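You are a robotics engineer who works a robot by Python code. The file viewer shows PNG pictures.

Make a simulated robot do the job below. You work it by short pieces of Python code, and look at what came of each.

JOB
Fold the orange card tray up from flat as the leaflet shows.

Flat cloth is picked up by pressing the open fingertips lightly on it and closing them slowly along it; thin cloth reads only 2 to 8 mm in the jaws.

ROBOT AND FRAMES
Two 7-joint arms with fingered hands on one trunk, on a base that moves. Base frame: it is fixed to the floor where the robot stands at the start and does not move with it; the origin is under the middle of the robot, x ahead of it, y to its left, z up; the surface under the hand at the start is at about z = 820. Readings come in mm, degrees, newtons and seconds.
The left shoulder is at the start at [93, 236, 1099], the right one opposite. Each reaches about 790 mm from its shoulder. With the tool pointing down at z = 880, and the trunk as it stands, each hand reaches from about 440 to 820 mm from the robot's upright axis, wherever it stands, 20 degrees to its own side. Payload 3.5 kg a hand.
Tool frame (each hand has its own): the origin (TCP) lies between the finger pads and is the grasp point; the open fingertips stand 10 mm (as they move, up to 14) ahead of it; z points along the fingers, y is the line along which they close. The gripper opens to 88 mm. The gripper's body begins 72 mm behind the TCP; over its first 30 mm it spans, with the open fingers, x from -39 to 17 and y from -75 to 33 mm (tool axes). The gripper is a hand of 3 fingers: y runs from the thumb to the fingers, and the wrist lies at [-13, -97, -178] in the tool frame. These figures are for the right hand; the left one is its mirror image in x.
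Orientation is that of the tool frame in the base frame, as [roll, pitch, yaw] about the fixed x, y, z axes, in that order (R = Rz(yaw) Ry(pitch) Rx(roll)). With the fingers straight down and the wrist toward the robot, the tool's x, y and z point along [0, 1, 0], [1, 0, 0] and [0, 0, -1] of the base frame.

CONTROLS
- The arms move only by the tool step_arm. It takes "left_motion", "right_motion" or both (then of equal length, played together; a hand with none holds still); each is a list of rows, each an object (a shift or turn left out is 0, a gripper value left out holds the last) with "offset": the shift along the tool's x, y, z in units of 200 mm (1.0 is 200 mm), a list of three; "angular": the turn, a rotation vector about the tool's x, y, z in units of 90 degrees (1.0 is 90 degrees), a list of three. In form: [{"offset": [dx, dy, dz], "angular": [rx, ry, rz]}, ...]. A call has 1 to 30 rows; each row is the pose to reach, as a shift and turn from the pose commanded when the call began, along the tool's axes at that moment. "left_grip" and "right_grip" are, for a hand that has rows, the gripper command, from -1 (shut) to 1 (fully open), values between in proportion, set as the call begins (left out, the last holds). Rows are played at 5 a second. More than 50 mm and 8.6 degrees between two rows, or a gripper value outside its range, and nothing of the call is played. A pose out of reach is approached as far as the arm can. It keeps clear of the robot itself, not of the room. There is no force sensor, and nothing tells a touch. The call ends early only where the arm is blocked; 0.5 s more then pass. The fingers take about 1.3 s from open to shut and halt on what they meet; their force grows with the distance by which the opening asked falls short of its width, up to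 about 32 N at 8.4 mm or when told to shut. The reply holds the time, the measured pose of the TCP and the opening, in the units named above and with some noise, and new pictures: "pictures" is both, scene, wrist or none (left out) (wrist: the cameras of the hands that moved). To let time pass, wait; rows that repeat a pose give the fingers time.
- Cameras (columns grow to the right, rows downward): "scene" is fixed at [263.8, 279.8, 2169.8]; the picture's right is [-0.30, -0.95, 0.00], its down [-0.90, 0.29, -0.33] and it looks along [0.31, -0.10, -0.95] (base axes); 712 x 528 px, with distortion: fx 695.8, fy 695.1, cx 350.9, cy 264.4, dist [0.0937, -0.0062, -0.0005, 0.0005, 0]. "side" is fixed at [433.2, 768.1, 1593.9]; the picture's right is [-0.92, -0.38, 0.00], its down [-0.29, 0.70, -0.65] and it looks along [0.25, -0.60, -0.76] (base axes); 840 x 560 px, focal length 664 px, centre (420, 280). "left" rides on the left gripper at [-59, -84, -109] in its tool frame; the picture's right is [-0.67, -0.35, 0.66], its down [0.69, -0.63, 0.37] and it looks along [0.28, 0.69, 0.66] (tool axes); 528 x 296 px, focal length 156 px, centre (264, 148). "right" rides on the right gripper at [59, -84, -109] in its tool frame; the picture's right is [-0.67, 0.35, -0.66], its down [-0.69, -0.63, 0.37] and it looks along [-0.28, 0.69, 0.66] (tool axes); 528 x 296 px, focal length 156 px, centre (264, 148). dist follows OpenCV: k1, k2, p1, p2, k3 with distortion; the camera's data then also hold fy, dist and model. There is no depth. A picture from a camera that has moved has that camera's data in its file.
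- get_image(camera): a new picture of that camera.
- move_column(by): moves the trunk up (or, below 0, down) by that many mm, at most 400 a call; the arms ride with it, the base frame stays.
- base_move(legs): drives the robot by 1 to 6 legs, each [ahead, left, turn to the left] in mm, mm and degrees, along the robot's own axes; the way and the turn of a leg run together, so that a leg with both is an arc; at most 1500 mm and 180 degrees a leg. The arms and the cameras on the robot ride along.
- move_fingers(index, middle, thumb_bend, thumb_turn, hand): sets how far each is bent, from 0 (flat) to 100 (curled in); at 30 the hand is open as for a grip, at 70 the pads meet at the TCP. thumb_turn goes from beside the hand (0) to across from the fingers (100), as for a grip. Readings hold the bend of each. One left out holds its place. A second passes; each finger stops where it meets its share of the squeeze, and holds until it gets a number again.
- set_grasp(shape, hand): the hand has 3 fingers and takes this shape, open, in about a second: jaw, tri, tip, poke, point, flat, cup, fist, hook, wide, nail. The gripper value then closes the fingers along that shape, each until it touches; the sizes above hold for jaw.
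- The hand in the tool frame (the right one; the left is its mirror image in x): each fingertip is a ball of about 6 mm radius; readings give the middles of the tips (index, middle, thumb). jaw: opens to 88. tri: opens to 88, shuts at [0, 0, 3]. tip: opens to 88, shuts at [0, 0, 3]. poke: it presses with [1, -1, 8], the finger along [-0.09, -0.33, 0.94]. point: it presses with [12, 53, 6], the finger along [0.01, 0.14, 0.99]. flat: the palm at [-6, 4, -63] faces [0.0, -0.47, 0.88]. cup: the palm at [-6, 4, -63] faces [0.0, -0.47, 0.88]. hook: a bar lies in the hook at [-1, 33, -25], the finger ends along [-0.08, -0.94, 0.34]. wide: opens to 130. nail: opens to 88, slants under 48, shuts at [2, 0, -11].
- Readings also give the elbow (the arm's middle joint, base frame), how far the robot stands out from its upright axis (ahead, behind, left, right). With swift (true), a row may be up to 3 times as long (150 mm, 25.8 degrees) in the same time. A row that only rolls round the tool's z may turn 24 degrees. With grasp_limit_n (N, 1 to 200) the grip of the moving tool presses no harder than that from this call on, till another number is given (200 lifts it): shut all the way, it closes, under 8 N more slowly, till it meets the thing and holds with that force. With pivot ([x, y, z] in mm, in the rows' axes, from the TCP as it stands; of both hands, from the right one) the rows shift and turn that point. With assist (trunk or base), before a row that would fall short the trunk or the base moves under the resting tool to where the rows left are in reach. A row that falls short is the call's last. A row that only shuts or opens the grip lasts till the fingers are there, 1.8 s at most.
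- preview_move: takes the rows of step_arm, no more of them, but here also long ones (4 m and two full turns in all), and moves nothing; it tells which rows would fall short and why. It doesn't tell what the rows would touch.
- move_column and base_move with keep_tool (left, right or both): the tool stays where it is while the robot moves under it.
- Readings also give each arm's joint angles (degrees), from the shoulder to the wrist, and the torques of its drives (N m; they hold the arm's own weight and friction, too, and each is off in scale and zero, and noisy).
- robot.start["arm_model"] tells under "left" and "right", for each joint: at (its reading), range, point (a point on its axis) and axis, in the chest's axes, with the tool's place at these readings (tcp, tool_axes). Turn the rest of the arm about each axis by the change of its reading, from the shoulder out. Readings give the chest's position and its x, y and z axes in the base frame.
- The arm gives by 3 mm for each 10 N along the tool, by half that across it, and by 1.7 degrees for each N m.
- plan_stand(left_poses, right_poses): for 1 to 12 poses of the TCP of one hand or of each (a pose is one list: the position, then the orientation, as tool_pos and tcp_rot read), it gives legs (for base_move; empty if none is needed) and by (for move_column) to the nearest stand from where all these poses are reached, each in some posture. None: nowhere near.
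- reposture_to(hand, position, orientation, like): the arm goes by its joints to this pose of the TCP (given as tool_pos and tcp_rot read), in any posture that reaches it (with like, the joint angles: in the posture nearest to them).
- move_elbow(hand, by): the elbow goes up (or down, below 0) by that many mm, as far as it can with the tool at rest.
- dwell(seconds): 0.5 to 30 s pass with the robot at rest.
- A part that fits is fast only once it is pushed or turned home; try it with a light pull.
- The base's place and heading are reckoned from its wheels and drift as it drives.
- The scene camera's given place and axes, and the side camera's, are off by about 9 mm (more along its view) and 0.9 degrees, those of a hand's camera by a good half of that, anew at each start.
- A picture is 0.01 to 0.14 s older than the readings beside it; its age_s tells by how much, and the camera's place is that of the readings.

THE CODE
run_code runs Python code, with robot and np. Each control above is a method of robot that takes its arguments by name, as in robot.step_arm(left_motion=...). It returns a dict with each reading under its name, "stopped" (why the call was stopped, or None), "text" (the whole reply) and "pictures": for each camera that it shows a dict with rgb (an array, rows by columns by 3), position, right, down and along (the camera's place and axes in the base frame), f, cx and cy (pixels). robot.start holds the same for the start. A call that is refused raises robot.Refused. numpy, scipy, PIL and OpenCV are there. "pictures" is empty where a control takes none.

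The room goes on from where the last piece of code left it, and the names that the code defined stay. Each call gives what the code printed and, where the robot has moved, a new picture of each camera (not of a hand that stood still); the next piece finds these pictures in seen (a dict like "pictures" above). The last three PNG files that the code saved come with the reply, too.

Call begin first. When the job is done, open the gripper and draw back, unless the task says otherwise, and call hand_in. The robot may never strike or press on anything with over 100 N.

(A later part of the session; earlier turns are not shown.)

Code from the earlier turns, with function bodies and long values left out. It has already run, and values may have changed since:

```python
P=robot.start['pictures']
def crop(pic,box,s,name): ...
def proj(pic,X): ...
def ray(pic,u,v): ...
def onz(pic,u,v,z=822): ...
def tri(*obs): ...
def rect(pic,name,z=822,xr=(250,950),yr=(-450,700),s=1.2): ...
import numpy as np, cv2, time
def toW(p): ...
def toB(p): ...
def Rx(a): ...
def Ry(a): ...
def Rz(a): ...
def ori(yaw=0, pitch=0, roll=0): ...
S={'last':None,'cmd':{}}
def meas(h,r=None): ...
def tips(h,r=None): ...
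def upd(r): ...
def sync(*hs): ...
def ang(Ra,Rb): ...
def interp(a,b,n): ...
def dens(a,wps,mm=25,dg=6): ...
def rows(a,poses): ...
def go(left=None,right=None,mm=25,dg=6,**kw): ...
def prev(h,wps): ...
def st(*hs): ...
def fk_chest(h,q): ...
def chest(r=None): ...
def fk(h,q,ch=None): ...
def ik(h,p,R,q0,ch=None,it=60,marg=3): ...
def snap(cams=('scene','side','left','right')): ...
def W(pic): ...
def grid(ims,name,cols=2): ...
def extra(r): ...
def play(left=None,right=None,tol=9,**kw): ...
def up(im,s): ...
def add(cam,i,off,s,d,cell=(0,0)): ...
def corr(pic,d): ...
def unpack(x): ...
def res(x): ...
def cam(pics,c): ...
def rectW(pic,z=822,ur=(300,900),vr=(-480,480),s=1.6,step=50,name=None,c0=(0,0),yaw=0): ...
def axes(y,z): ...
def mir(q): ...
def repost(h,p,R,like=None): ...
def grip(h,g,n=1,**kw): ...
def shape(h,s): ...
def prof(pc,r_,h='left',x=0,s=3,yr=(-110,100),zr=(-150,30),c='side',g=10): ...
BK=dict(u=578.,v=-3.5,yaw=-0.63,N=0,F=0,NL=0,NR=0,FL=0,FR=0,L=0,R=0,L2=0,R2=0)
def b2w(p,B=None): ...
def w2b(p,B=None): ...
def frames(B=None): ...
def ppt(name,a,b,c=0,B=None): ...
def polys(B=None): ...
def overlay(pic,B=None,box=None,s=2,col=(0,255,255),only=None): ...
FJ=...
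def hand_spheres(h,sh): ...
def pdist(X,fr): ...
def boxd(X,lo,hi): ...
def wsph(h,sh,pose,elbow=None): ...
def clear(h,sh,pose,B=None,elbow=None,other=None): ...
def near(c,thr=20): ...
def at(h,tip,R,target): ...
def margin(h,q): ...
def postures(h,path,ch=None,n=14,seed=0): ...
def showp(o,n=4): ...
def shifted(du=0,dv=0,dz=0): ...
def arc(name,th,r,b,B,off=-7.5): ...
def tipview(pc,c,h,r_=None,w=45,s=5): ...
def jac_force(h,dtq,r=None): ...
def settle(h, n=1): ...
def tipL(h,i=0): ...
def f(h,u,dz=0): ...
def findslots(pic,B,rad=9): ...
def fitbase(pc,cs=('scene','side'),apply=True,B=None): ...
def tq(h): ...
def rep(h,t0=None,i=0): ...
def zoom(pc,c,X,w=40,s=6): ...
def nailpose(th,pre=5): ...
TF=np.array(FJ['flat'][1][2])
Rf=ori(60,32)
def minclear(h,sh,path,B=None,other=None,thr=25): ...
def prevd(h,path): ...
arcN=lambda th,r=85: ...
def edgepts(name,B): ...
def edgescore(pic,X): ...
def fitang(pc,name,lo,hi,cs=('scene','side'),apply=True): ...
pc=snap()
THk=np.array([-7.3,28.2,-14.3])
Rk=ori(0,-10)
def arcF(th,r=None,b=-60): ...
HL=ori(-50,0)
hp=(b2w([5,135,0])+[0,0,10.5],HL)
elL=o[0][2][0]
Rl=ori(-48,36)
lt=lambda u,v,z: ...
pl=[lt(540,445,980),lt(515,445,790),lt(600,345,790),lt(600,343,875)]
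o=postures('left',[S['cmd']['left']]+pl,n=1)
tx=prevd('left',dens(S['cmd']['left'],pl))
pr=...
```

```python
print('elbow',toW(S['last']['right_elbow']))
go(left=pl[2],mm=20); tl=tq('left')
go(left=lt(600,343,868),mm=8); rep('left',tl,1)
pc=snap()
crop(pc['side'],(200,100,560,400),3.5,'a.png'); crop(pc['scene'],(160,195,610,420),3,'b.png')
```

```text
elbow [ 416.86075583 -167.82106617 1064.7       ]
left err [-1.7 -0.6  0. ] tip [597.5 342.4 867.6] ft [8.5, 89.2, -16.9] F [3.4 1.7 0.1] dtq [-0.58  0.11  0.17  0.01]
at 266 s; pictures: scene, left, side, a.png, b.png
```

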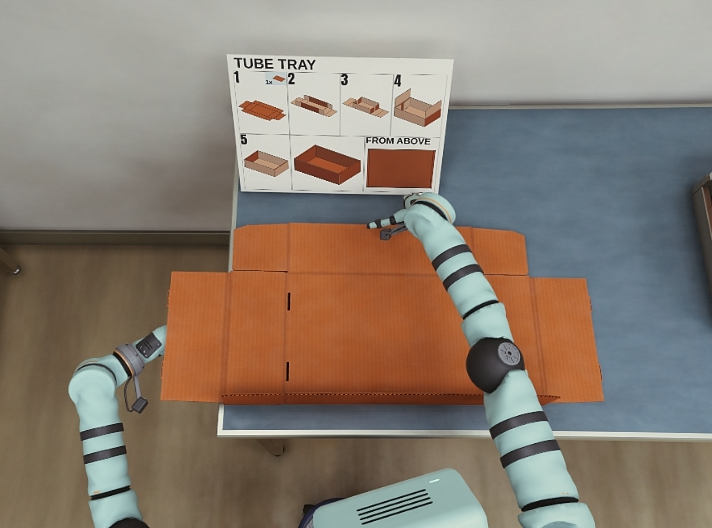

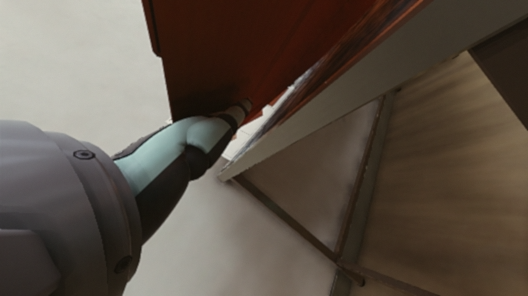

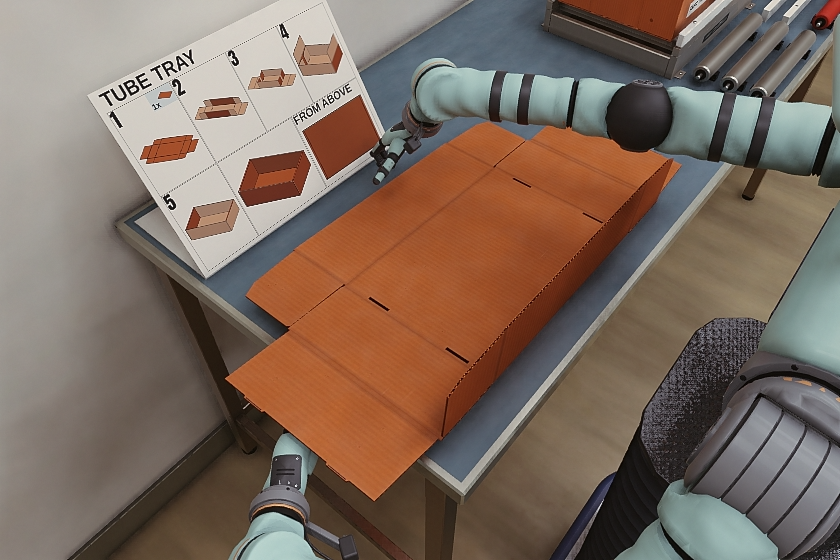

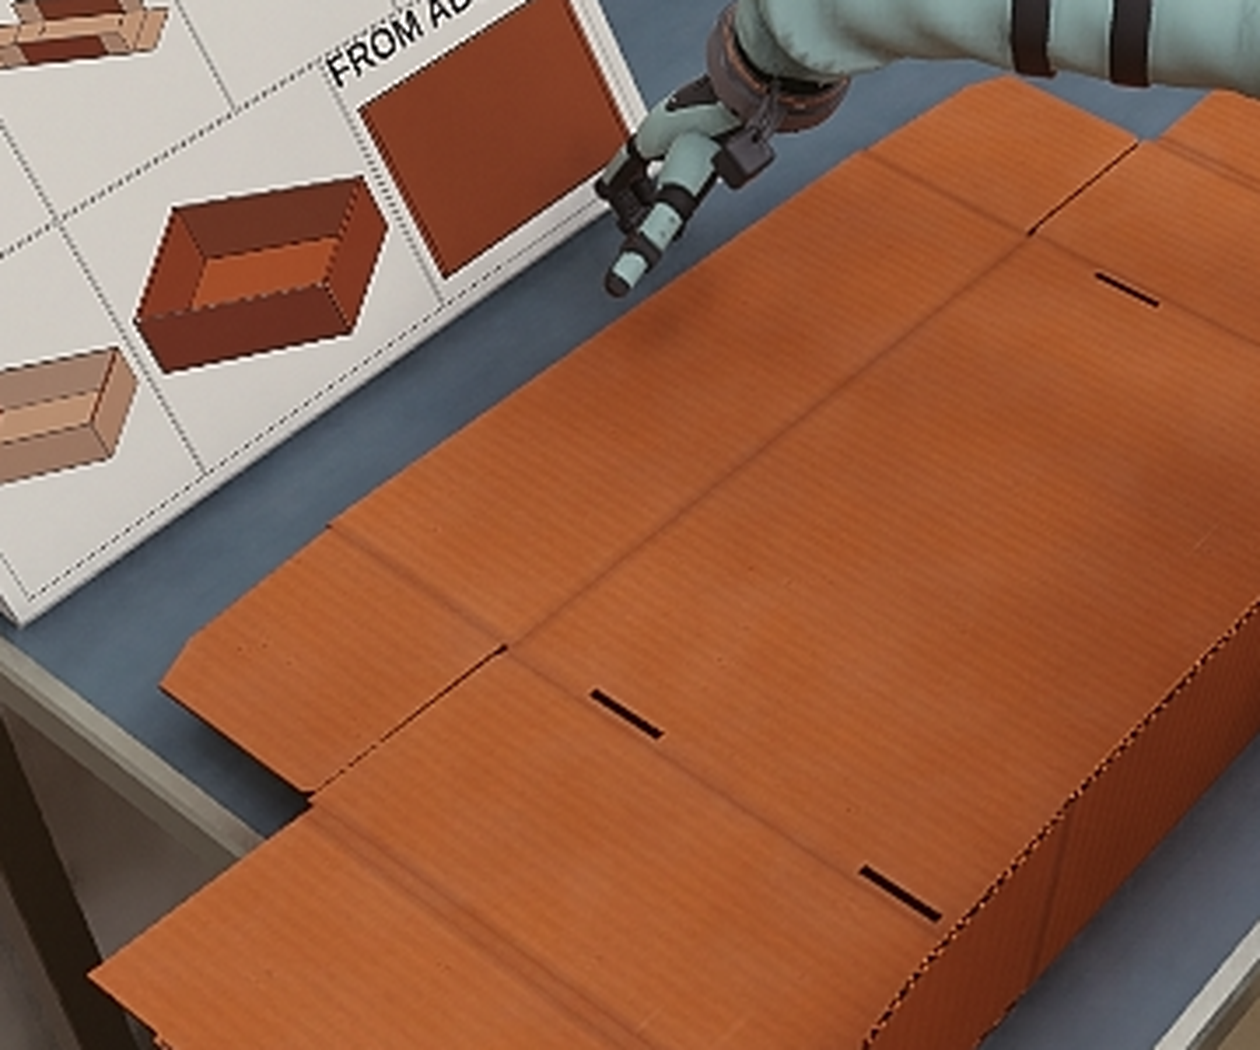

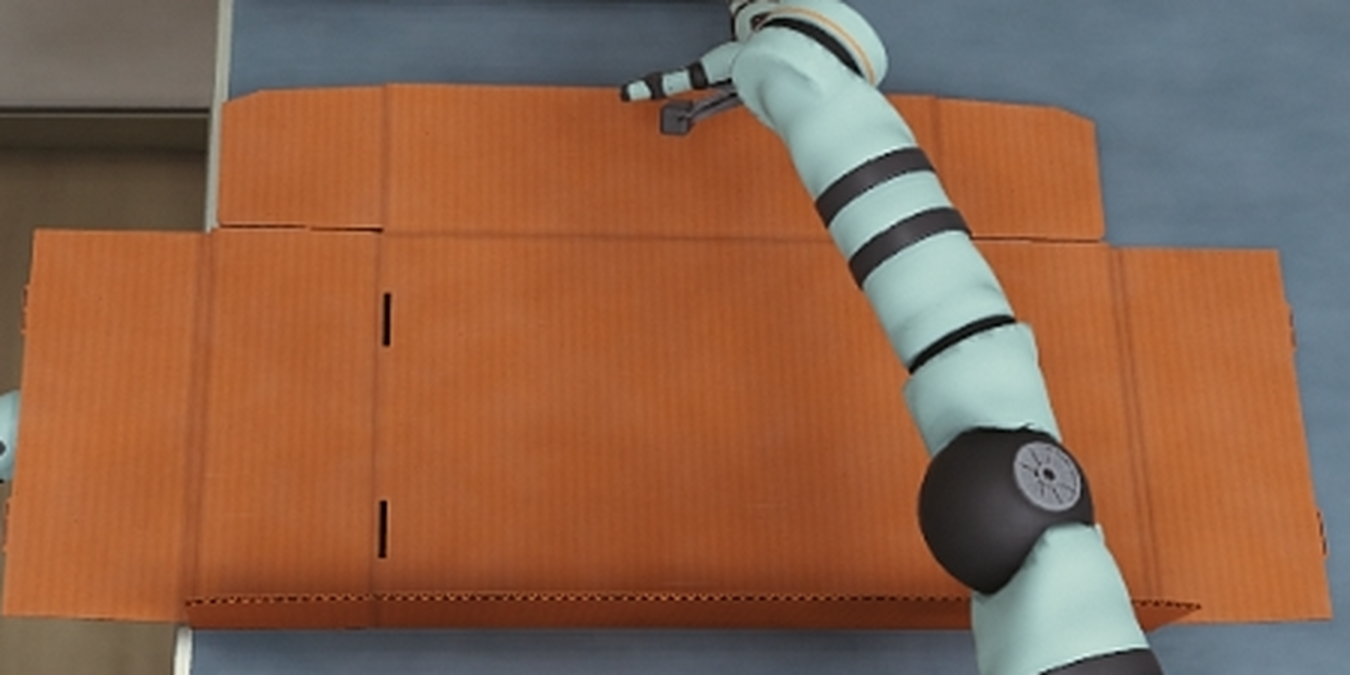

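```python
def T2(pc,sc_,sd_,osc,ssc,osd,ssd):
    X,e=tri((cam(pc,'scene'),sc_[0]/ssc+osc[0]-.5,sc_[1]/ssc+osc[1]-.5),(cam(pc,'side'),sd_[0]/ssd+osd[0]-.5,sd_[1]/ssd+osd[1]-.5)); return X.round(1),e
print(T2(pc,(387,84),(329,524),(160,195),3,(200,100),3.5),T2(pc,(936,96),(862,151),(160,195),3,(200,100),3.5))
go(left=lt(600,341,905),mm=8); rep('left',tl,1)
pc=snap()
crop(pc['side'],(200,100,560,400),3.5,'a.png'); crop(pc['scene'],(160,195,610,420),3,'b.png')
```

```text
(array([764.4, 182.1, 860.7]), [array([-0. , -0.1]), array([0.1, 0. ])]) (array([ 765.5, -198.6,  828. ]), [array([0. , 0.1]), array([-0.1, -0. ])])
left err [ 1.  -1.  -2.5] tip [600.2 340.4 895.5] ft [8.8, 85.2, -11.7] F [2.9 2.4 0.7] dtq [-0.68  0.    0.29  0.02]
at 268 s; pictures: scene, left, side, a.png, b.png
```

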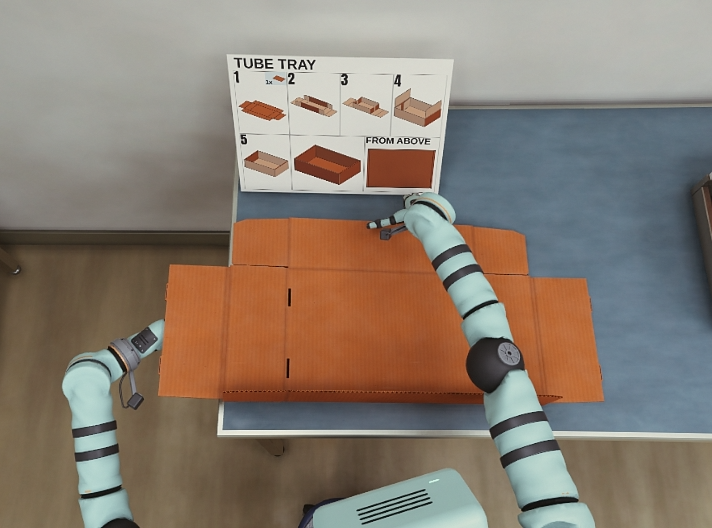

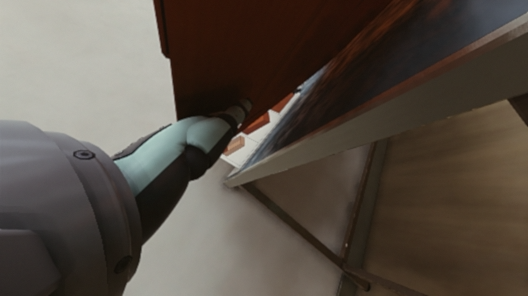

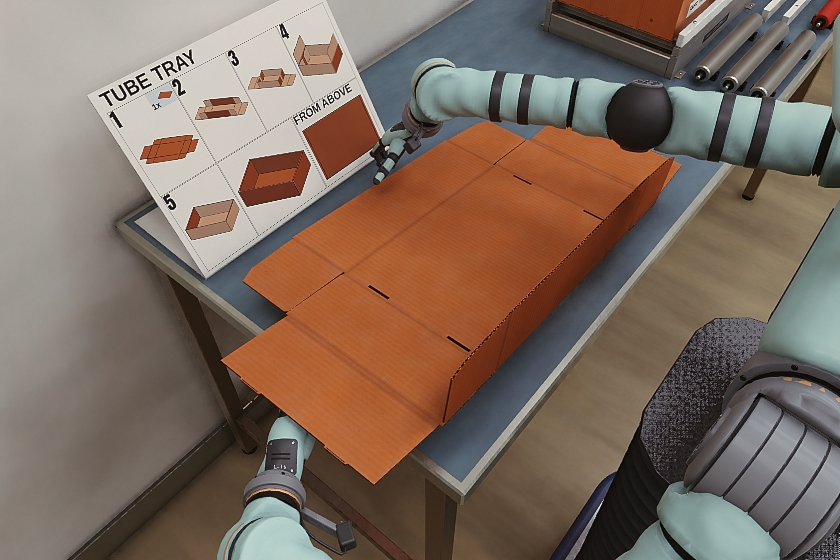

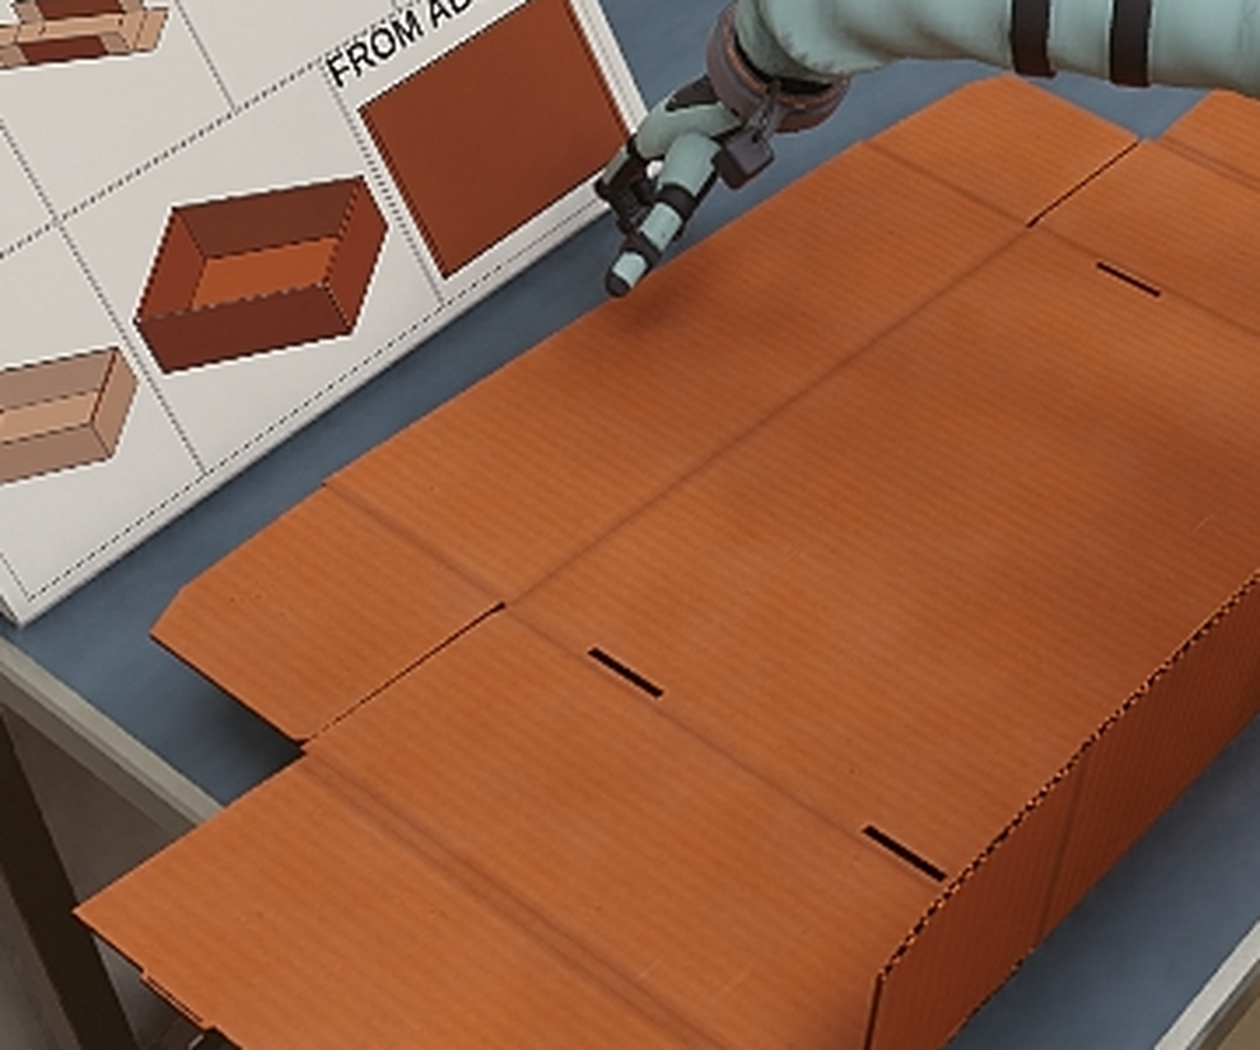

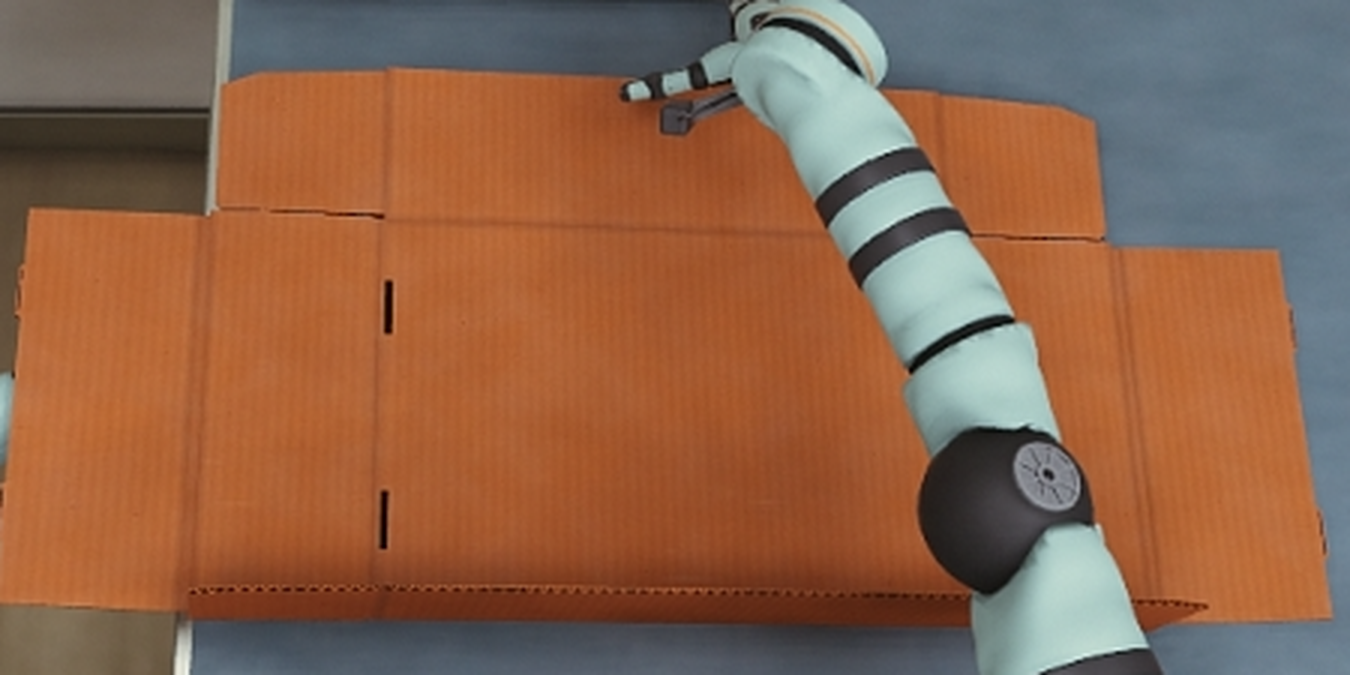

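```python
print(T2(pc,(390,68),(324,484),(160,195),3,(200,100),3.5),T2(pc,(939,92),(862,141),(160,195),3,(200,100),3.5))
settle('right')
hk=lambda u,z: at('right',THk,Rk,[u,-62,z])
go(right=hk(783,836),mm=8); rep('right'); tr=tq('right')
go(right=hk(755,835),mm=5); rep('right',tr)
go(right=hk(754,850),mm=4); rep('right',tr)
pc=snap()
grid([zoom(pc,c,tips('right')[0],50,5) for c in('side','right','scene')],'a.png',3)
```

```text
(array([766.9, 178.5, 881.1]), [array([-0., -0.]), array([0., 0.])]) (array([ 766.3, -199.8,  833.3]), [array([-0., -0.]), array([0., 0.])])
right err [-1.9 -3.1 -0.4] tip [781.1 -65.1 835.6] ft [7.3, 28.2, -14.3]
right err [-0.1 -3.1  0.6] tip [754.9 -65.2 835.6] ft [7.3, 28.2, -14.3] F [-0.8 -1.2  0.1] dtq [-0.1  -0.07 -0.12  0.01]
right err [-1.3 -2.5  0.8] tip [752.7 -64.5 850.8] ft [7.3, 28.2, -14.3] F [ 0.2 -1.4  0.3] dtq [-0.39 -0.01 -0.01 -0.04]
at 275 s; pictures: scene, right, left, side, a.png
```

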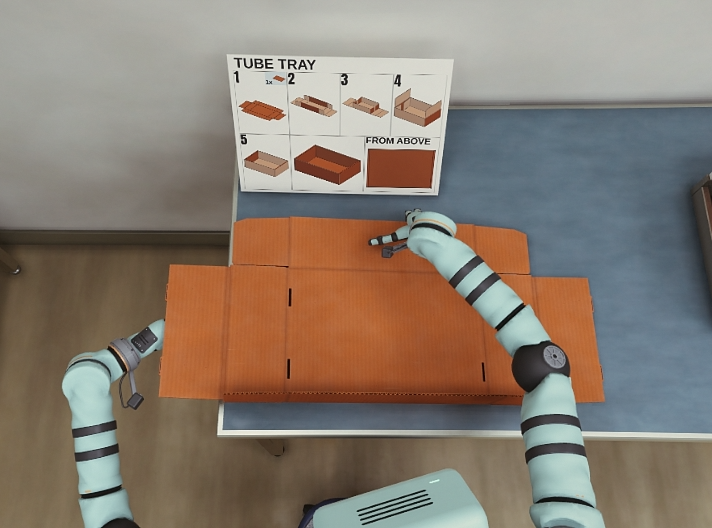

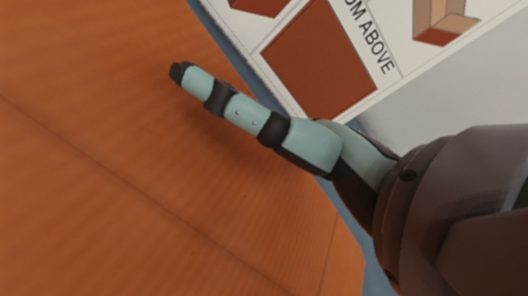

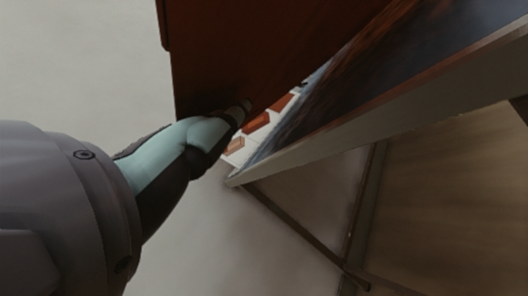

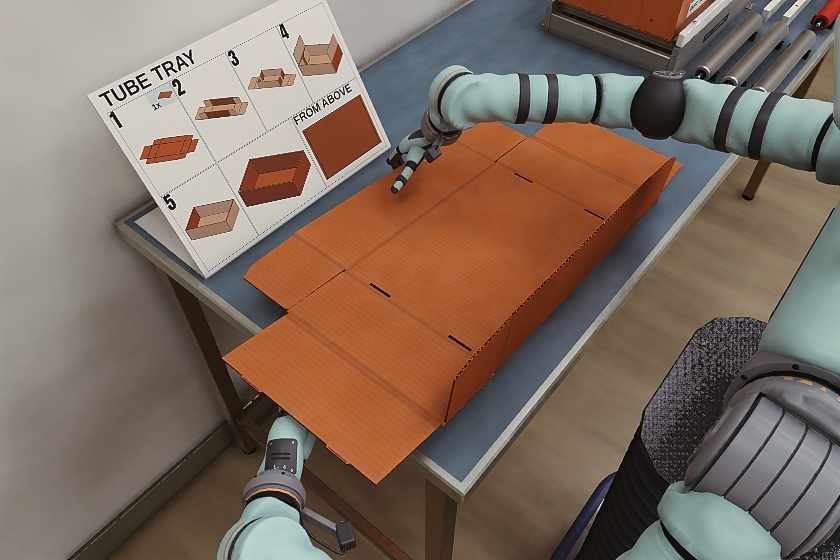

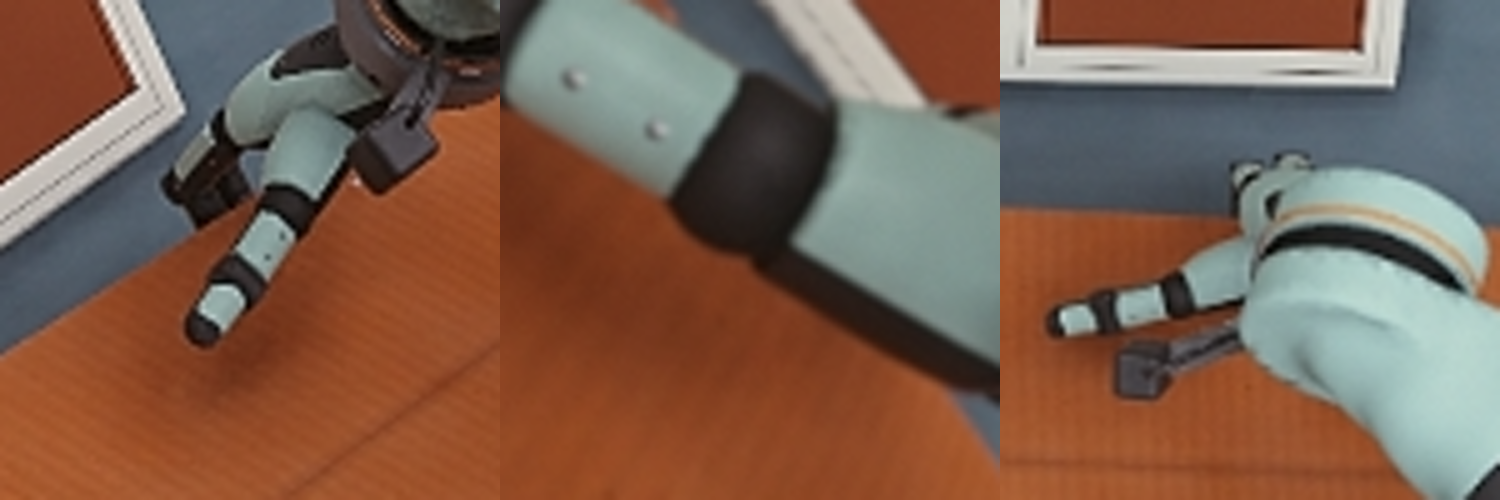

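```python
go(left=lt(600,343,795),mm=8); 
go(left=[lt(600,345,790),lt(512,450,790)],mm=18)
go(left=[lt(520,450,990),(np.array([540,330,1010]),ori(-55,5))],mm=30)
shape('left','jaw'); pc=snap(); rep('right',tr); fitbase(pc,apply=False)
```

```text
right err [-1.3 -2.5  0.6] tip [752.7 -64.5 850.6] ft [7.3, 28.2, -14.3] F [-0.7 -1.4  1.3] dtq [-0.06 -0.04 -0.03 -0.1 ]
code24:12: RuntimeWarning: divide by zero encountered in divide
  m=np.clip((med*0.6-sc_)/(med*0.6),0,1)
code24:12: RuntimeWarning: invalid value encountered in divide
  m=np.clip((med*0.6-sc_)/(med*0.6),0,1)
base [529.39 -15.78  -1.18] n 7 res [ 2.4  7.3  6.4  1.7  5.6 13.2  5. ]
at 285 s; pictures: scene, left, side
```

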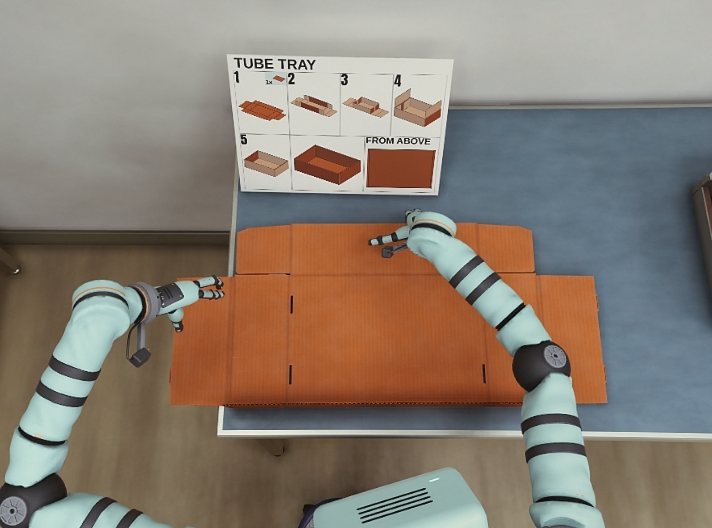

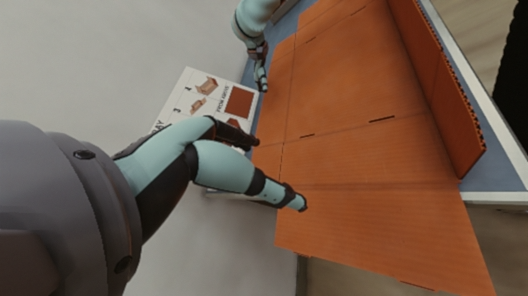

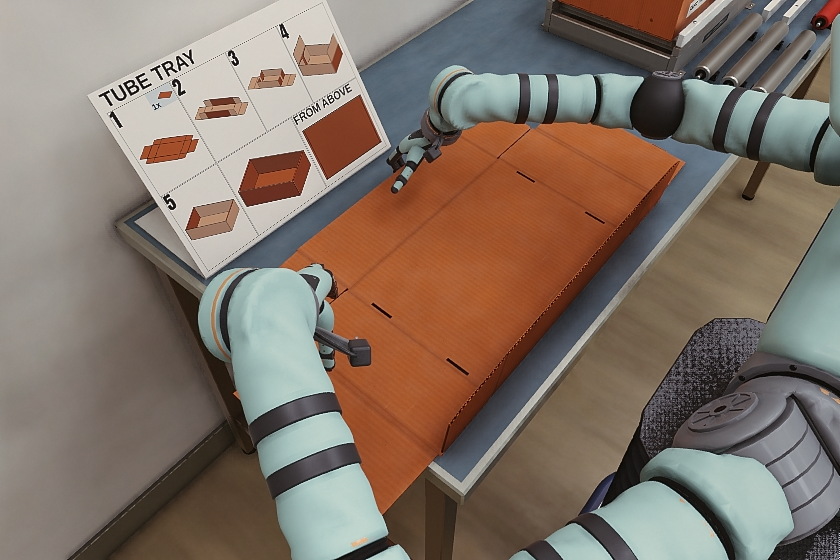

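```python
BK.update(v=-11)
HL=ori(-58,0); hp=(b2w([12,105,0])+[0,0,10.5],HL)
o=postures('left',[hp],n=1); showp(o); elL=o[0][2][0]
for th in (20,90,110,130):
    print(th,near(clear('right','hook1',arcF(th,b=-52),dict(BK,F=th),other=wsph('left','jaw',hp,elL)),40),near(clear('left','jaw',hp,dict(BK,F=th),elbow=elL),25))
go(left=[(hp[0]+[0,30,150],HL),(hp[0]+[0,0,50],HL)],mm=25); settle('left'); tl=tq('left'); print(S['last']['left_fingertips'])
go(left=(hp[0]+[0,0,20],HL),mm=8)
go(left=(hp[0]+[0,0,-7],HL),right=hk(752,849),mm=3,tol=14); rep('left',tl,1); rep('right',tr); print(toW(S['last']['left_elbow']))
pc=snap(); fitbase(pc); fitang(pc,'N',70,110)
grid([overlay(cam(pc,'side'),dict(BK,F=20),box=(220,100,760,560),s=2)],'a.png',1)
```

```text
k 0 marg 35 q0 [63, 54, -52, 109, 87, -69, 24] q1 [63, 54, -52, 109, 87, -69, 24] elb [342, 424, 992] [342, 424, 992]
20 {'F': (1.1, 'index2'), 'table': (14.4, 'middle2')} {'base': (0.1, 'middle2'), 'N': (23.1, 'cam'), 'table': (2.9, 'middle2')}
90 {'F': (-0.3, 'index2')} {'base': (0.1, 'middle2'), 'N': (23.1, 'cam'), 'table': (2.9, 'middle2')}
110 {'F': (-0.7, 'index2')} {'base': (0.1, 'middle2'), 'N': (23.1, 'cam'), 'table': (2.9, 'middle2')}
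130 {'F': (-2.3, 'middle2')} {'base': (0.1, 'middle2'), 'N': (23.1, 'cam'), 'F': (13.1, 'middle0'), 'table': (2.9, 'middle2')}
[[-4.5, 46.7, 2.9], [9.0, 51.2, 2.7], [-0.7, -50.8, 1.7]]
left err [ 0.3 -1.   6.7] tip [574.2  55.9 829. ] ft [10.3, 50.1, 2.7] F [ -4.5  -2.8 -15.2] dtq [-0.35  0.58 -1.24 -0.1 ]
right err [-2.5 -1.7 -1. ] tip [749.5 -63.3 846.7] ft [7.6, 28.4, -13.2] F [ 1.6 -0.3  4.3] dtq [ 0.18 -0.23  0.28 -0.04]
[332.15035466 419.83816156 966.9       ]
base [523.31 -11.15  -0.43] n 4 res [0.2 1.2 1.3 1.2]
N = 89.5 {'scene': (89.0, 13.1, 1.2), 'side': (89.5, 15.8, 1.7)}
at 294 s; pictures: scene, right, left, side, a.png
```

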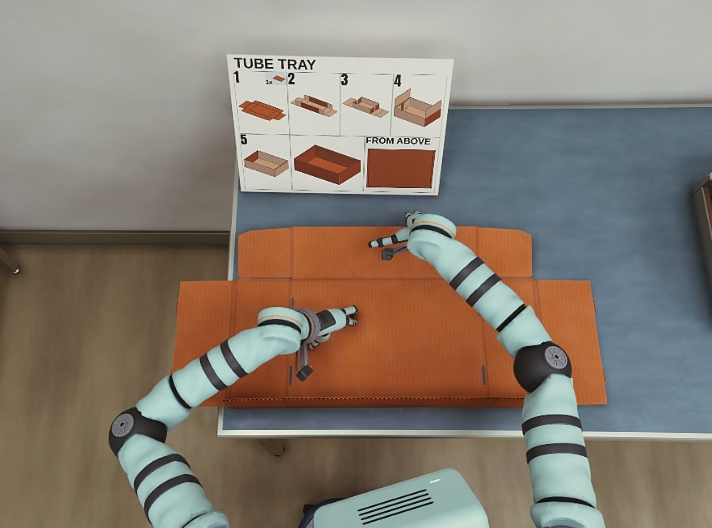

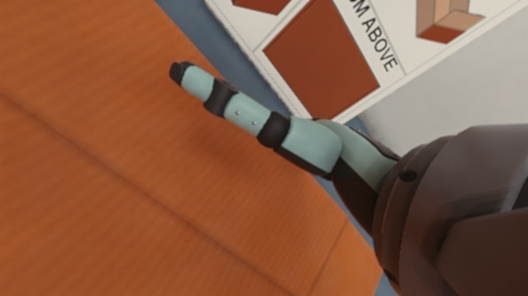

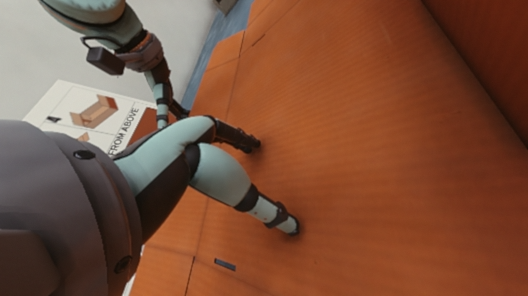

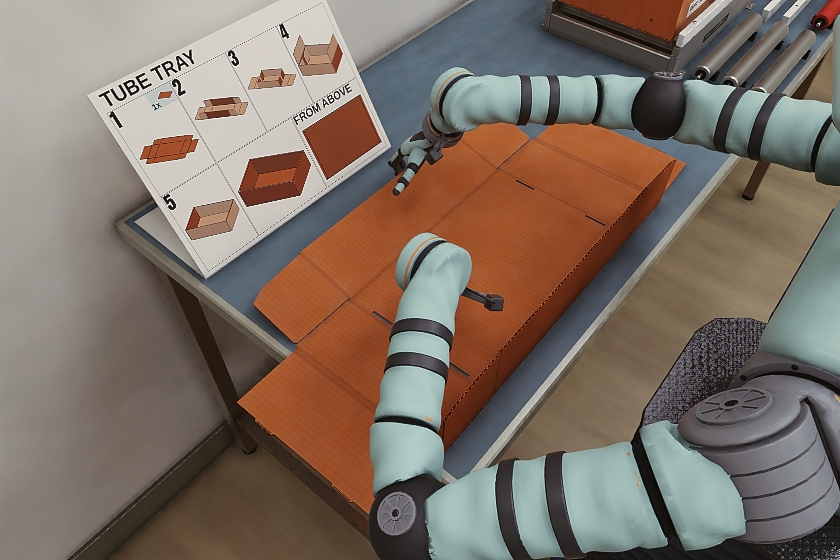

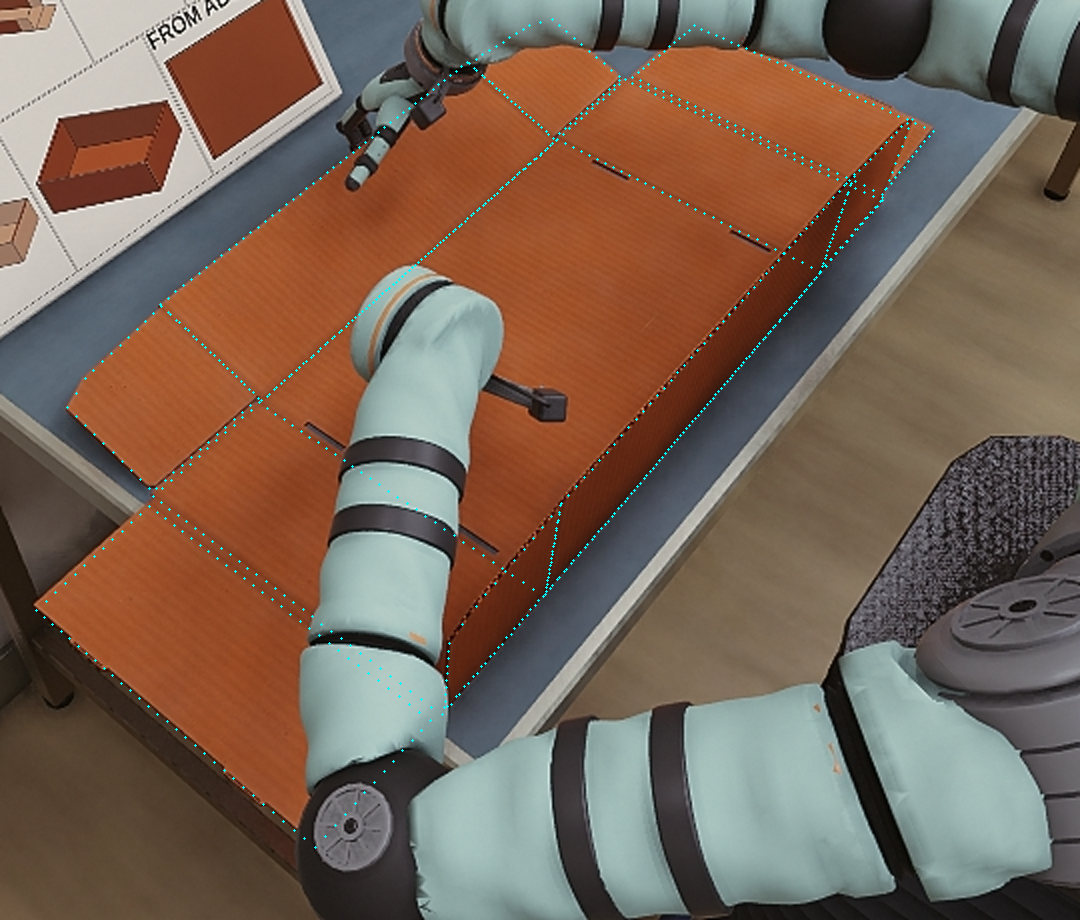

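```python
go(left=(hp[0]+[0,0,-10],HL),tol=14)
aF=lambda th: arcF(th,b=-51)
for a,b in((23,50),(55,85),(90,115)):
    if not play(right=[aF(t) for t in np.linspace(a,b,7)],tol=14): break
    rep('right',tr); rep('left',tl,1)
pc=snap(); fitbase(pc); fitang(pc,'F',70,140); print(toW(S['last']['right_elbow']))
```

```text
right err [-2.2 -4.1 -0.2] tip [720.1 -67.6 884.4] ft [7.5, 32.3, -12.7] F [-2.9  1.7  0.6] dtq [ 0.65  0.68 -0.16 -0.17]
left err [ 1.1 -2.4 10.7] tip [573.9  52.5 831. ] ft [8.5, 51.2, 2.4] F [  0.6  -1.  -22.9] dtq [-3.44 -0.09 -2.48 -0.11]
right err [-3.3 -3.1  2.6] tip [667.  -66.3 912. ] ft [7.4, 30.4, -14.3] F [-0.6  0.2 -2.9] dtq [-0.41  0.61 -0.27 -0.15]
left err [ 0.7 -2.3 10.8] tip [573.4  52.5 830.8] ft [8.5, 51.2, 2.4] F [  0.6  -1.  -22.5] dtq [-3.33 -0.17 -2.36 -0.03]
right err [-2.7 -3.5  1.6] tip [621.1 -66.7 905.3] ft [7.0, 30.6, -12.8] F [-3.1 -0.  -3.8] dtq [ 0.57  0.6  -0.08 -0.09]
left err [ 1.  -2.8 11.1] tip [573.9  52.7 829.8] ft [9.1, 50.7, 3.8] F [ -0.1   0.1 -23. ] dtq [-3.46 -0.2  -2.5  -0.05]
base [521.52 -12.33  -1.21] n 5 res [0.5 1.1 1.  3.2 0.9]
F = 113.5 {'scene': (113.5, 6.7, 0.0), 'side': (114.0, 6.4, 0.0)}
[ 399.92847808 -343.52464602 1050.6       ]
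at 302 s; pictures: scene, right, left, side
```

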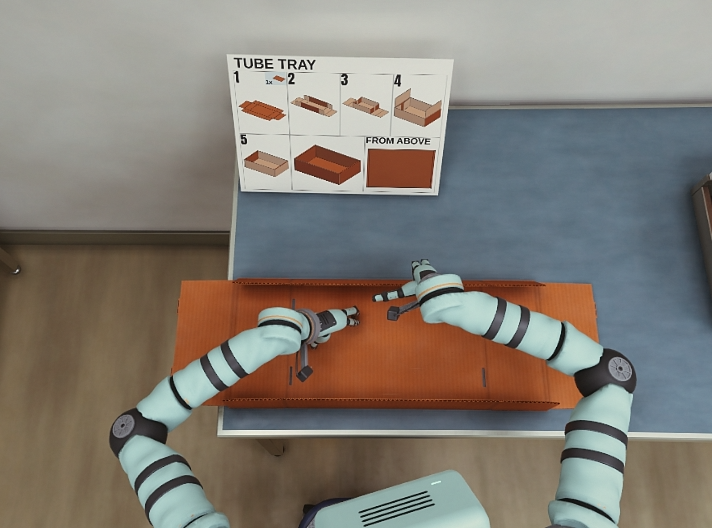

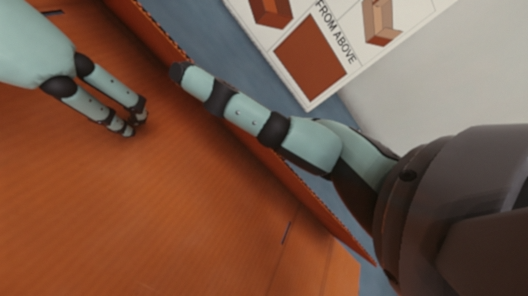

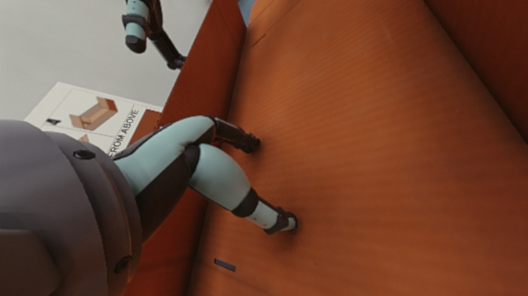

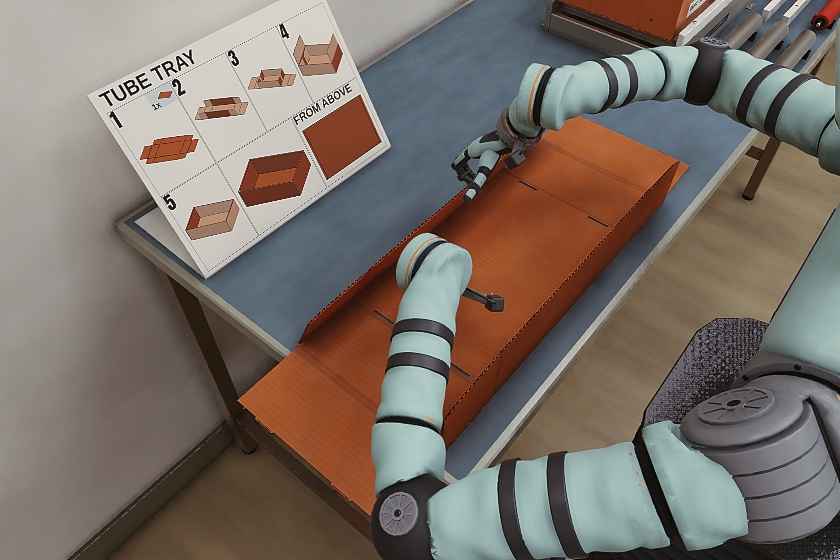

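```python
play(right=[aF(t) for t in (116,119,122,124)],tol=14); rep('right',tr)
pc=snap(('scene','side')); fitbase(pc); fitang(pc,'F',100,140)
play(right=[aF(t) for t in np.arange(118,65,-6)],tol=14); robot.dwell(seconds=1)
pc=snap(('scene','side')); fitbase(pc); fitang(pc,'F',60,120); fitang(pc,'N',60,120)
```

```text
right err [-2.2 -3.3  2.6] tip [604.7 -69.2 901.7] ft [6.5, 29.0, -13.9] F [ 0.4  0.5 -5.4] dtq [-0.41  0.37 -0.06 -0.04]
base [521.58 -12.37  -1.26] n 5 res [0.4 1.2 1.2 5.8 1.6]
F = 124.5 {'scene': (124.5, 7.3, 0.8), 'side': (124.5, 5.7, 0.0)}
base [521.21 -12.26  -1.22] n 5 res [0.3 1.2 1.4 3.2 0.6]
F = 94.0 {'scene': (94.0, 3.0, 0.0), 'side': (94.0, 8.5, 0.0)}
N = 89.0 {'scene': (88.5, 12.7, 1.2), 'side': (89.0, 16.3, 1.5)}
at 313 s; pictures: scene, right, side
```

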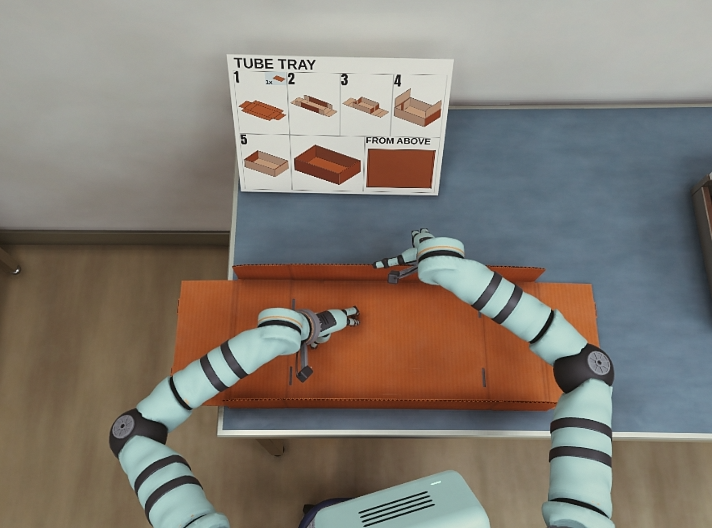

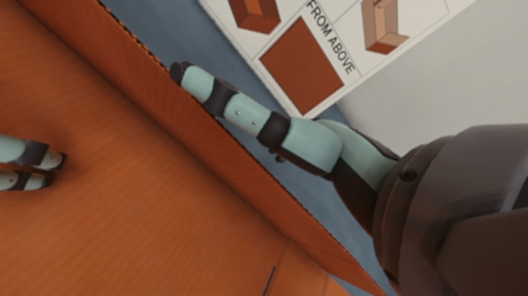

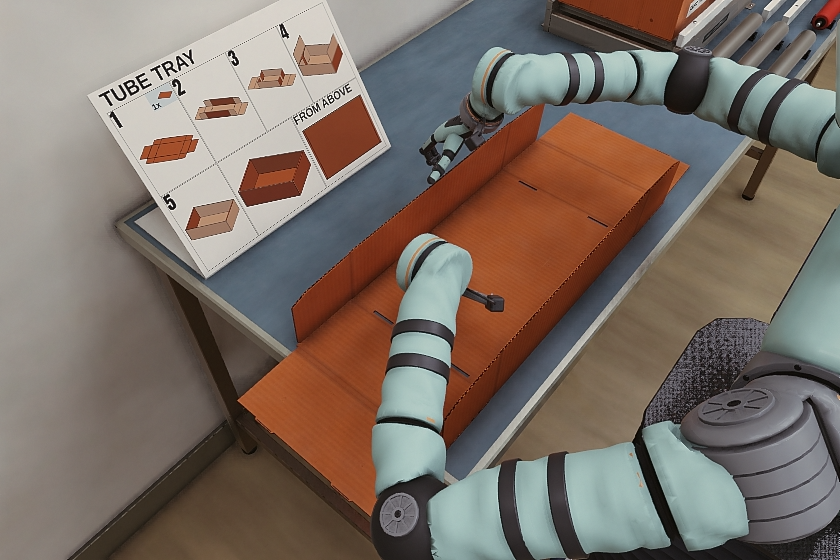

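```python
p,R=S['cmd']['right']
go(right=[(p+[8,0,70],R),(p+[-60,-30,90],ori(10,5))],mm=20)
shape('right','point'); robot.dwell(seconds=0.5); settle('right'); print(S['last']['right_fingertips'])
TPt=np.array([-11,48.5,2.0]); Rp=ori(10,5)
FJ['point']=[[(-11,43,-35),(-11,48,-13),(-11,48.5,2)],[(12,27,-25),(10,3,-26),(8,-6,-48)],[(-22,-18,-43),(-20,4,-26),(-15,26,-23)]]
inF=lambda th,r=96: at('right',TPt,Rp,arc('F',th,r,-50,BK,off=7.5))
for th in (102,94,80,70,60,50): print(th,near(clear('right','point',inF(th),dict(BK,F=min(th,94)),other=wsph('left','jaw',hp,elL)),40))
p,R=inF(104)
go(right=[(p+[0,0,40],R),(p,R)],mm=15); tr=tq('right')
play(right=[inF(t) for t in np.arange(100,69,-5)],tol=14); rep('right',tr)
pc=snap(('scene','side')); fitang(pc,'F',50,100)
play(right=[inF(t) for t in np.arange(76,105,7)],tol=14); robot.dwell(seconds=1)
pc=snap(('scene','side')); fitbase(pc); fitang(pc,'F',60,120)
```

```text
[[10.1, 51.8, -0.1], [-8.3, -5.1, -48.0], [15.3, 26.0, -21.2]]
102 {'F': (13.4, 'index2')}
94 {'F': (0.1, 'index2')}
80 {'F': (0.1, 'index2')}
70 {'F': (0.1, 'index2')}
60 {'F': (0.1, 'index2')}
50 {'F': (0.1, 'index2')}
right err [-1.7 -1.4 -0.1] tip [676.5 -66.5 914.3] ft [10.8, 51.0, 1.2] F [ 1.2 -0.1  0.8] dtq [-0.23 -0.27  0.03  0.02]
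F = 68.5 {'scene': (69.0, 6.0, 1.2), 'side': (68.5, 4.5, 1.2)}
base [521.37 -12.23  -1.17] n 5 res [0.3 1.1 1.4 2.9 0.6]
F = 79.5 {'scene': (79.5, 6.8, 1.1), 'side': (79.5, 9.9, 1.3)}
at 333 s; pictures: scene, right, side
```

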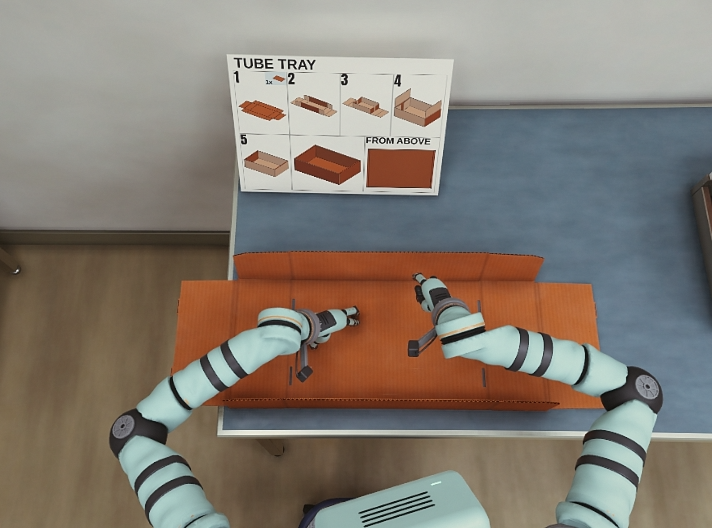

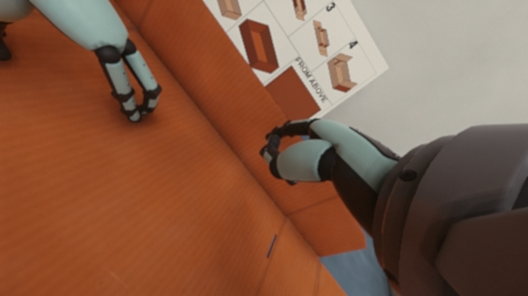

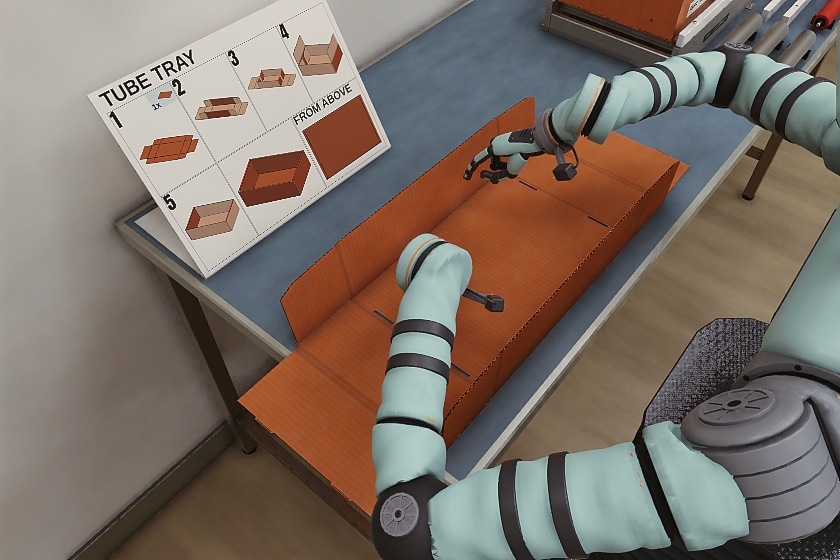

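```python
Rp2=ori(10,-5); TPt2=np.array([-11.5,52.5,0.3])
ouF=lambda th,r=94: at('right',TPt2,Rp2,arc('F',th,r,-50,BK,off=-7.5))
for th in (70,80,100,120,128): print(th,near(clear('right','point',ouF(th),dict(BK,F=max(th,79.5)),other=wsph('left','jaw',hp,elL)),40))
p,R=S['cmd']['right']; q,R2=ouF(68)
go(right=[(p+[0,0,45],R),(q+[0,0,55],R2),(q,R2)],mm=18); tr=tq('right')
def pressF(tmax):
    play(right=[ouF(t) for t in list(np.arange(74,tmax-3,7))+[tmax-2,tmax]],tol=14); rep('right',tr)
    pc=snap(('scene','side')); fitang(pc,'F',90,140)
    play(right=[ouF(t) for t in np.arange(tmax-6,70,-7)],tol=14); robot.dwell(seconds=1)
    pc=snap(('scene','side')); fitbase(pc); fitang(pc,'F',60,120); return pc
pc=pressF(116)
```

```text
70 {'F': (-1.3, 'middle0')}
80 {'F': (-5.9, 'index1')}
100 {'F': (-4.0, 'index2')}
120 {'F': (-4.0, 'index2')}
128 {'F': (-3.8, 'index2')}
right err [-0.5  0.   1.4] tip [618.  -64.3 911.4] ft [11.0, 54.9, -1.4] F [-1.4 -0.8  2.8] dtq [ 0.29  0.11 -0.07  0.  ]
F = 114.0 {'scene': (113.0, 9.0, 0.7), 'side': (114.5, 8.4, 0.4)}
base [521.04 -12.2   -1.21] n 5 res [0.3 1.2 1.5 3.1 0.7]
F = 87.0 {'scene': (86.5, 5.7, 0.7), 'side': (87.0, 6.2, 1.1)}
at 346 s; pictures: scene, right, side
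```

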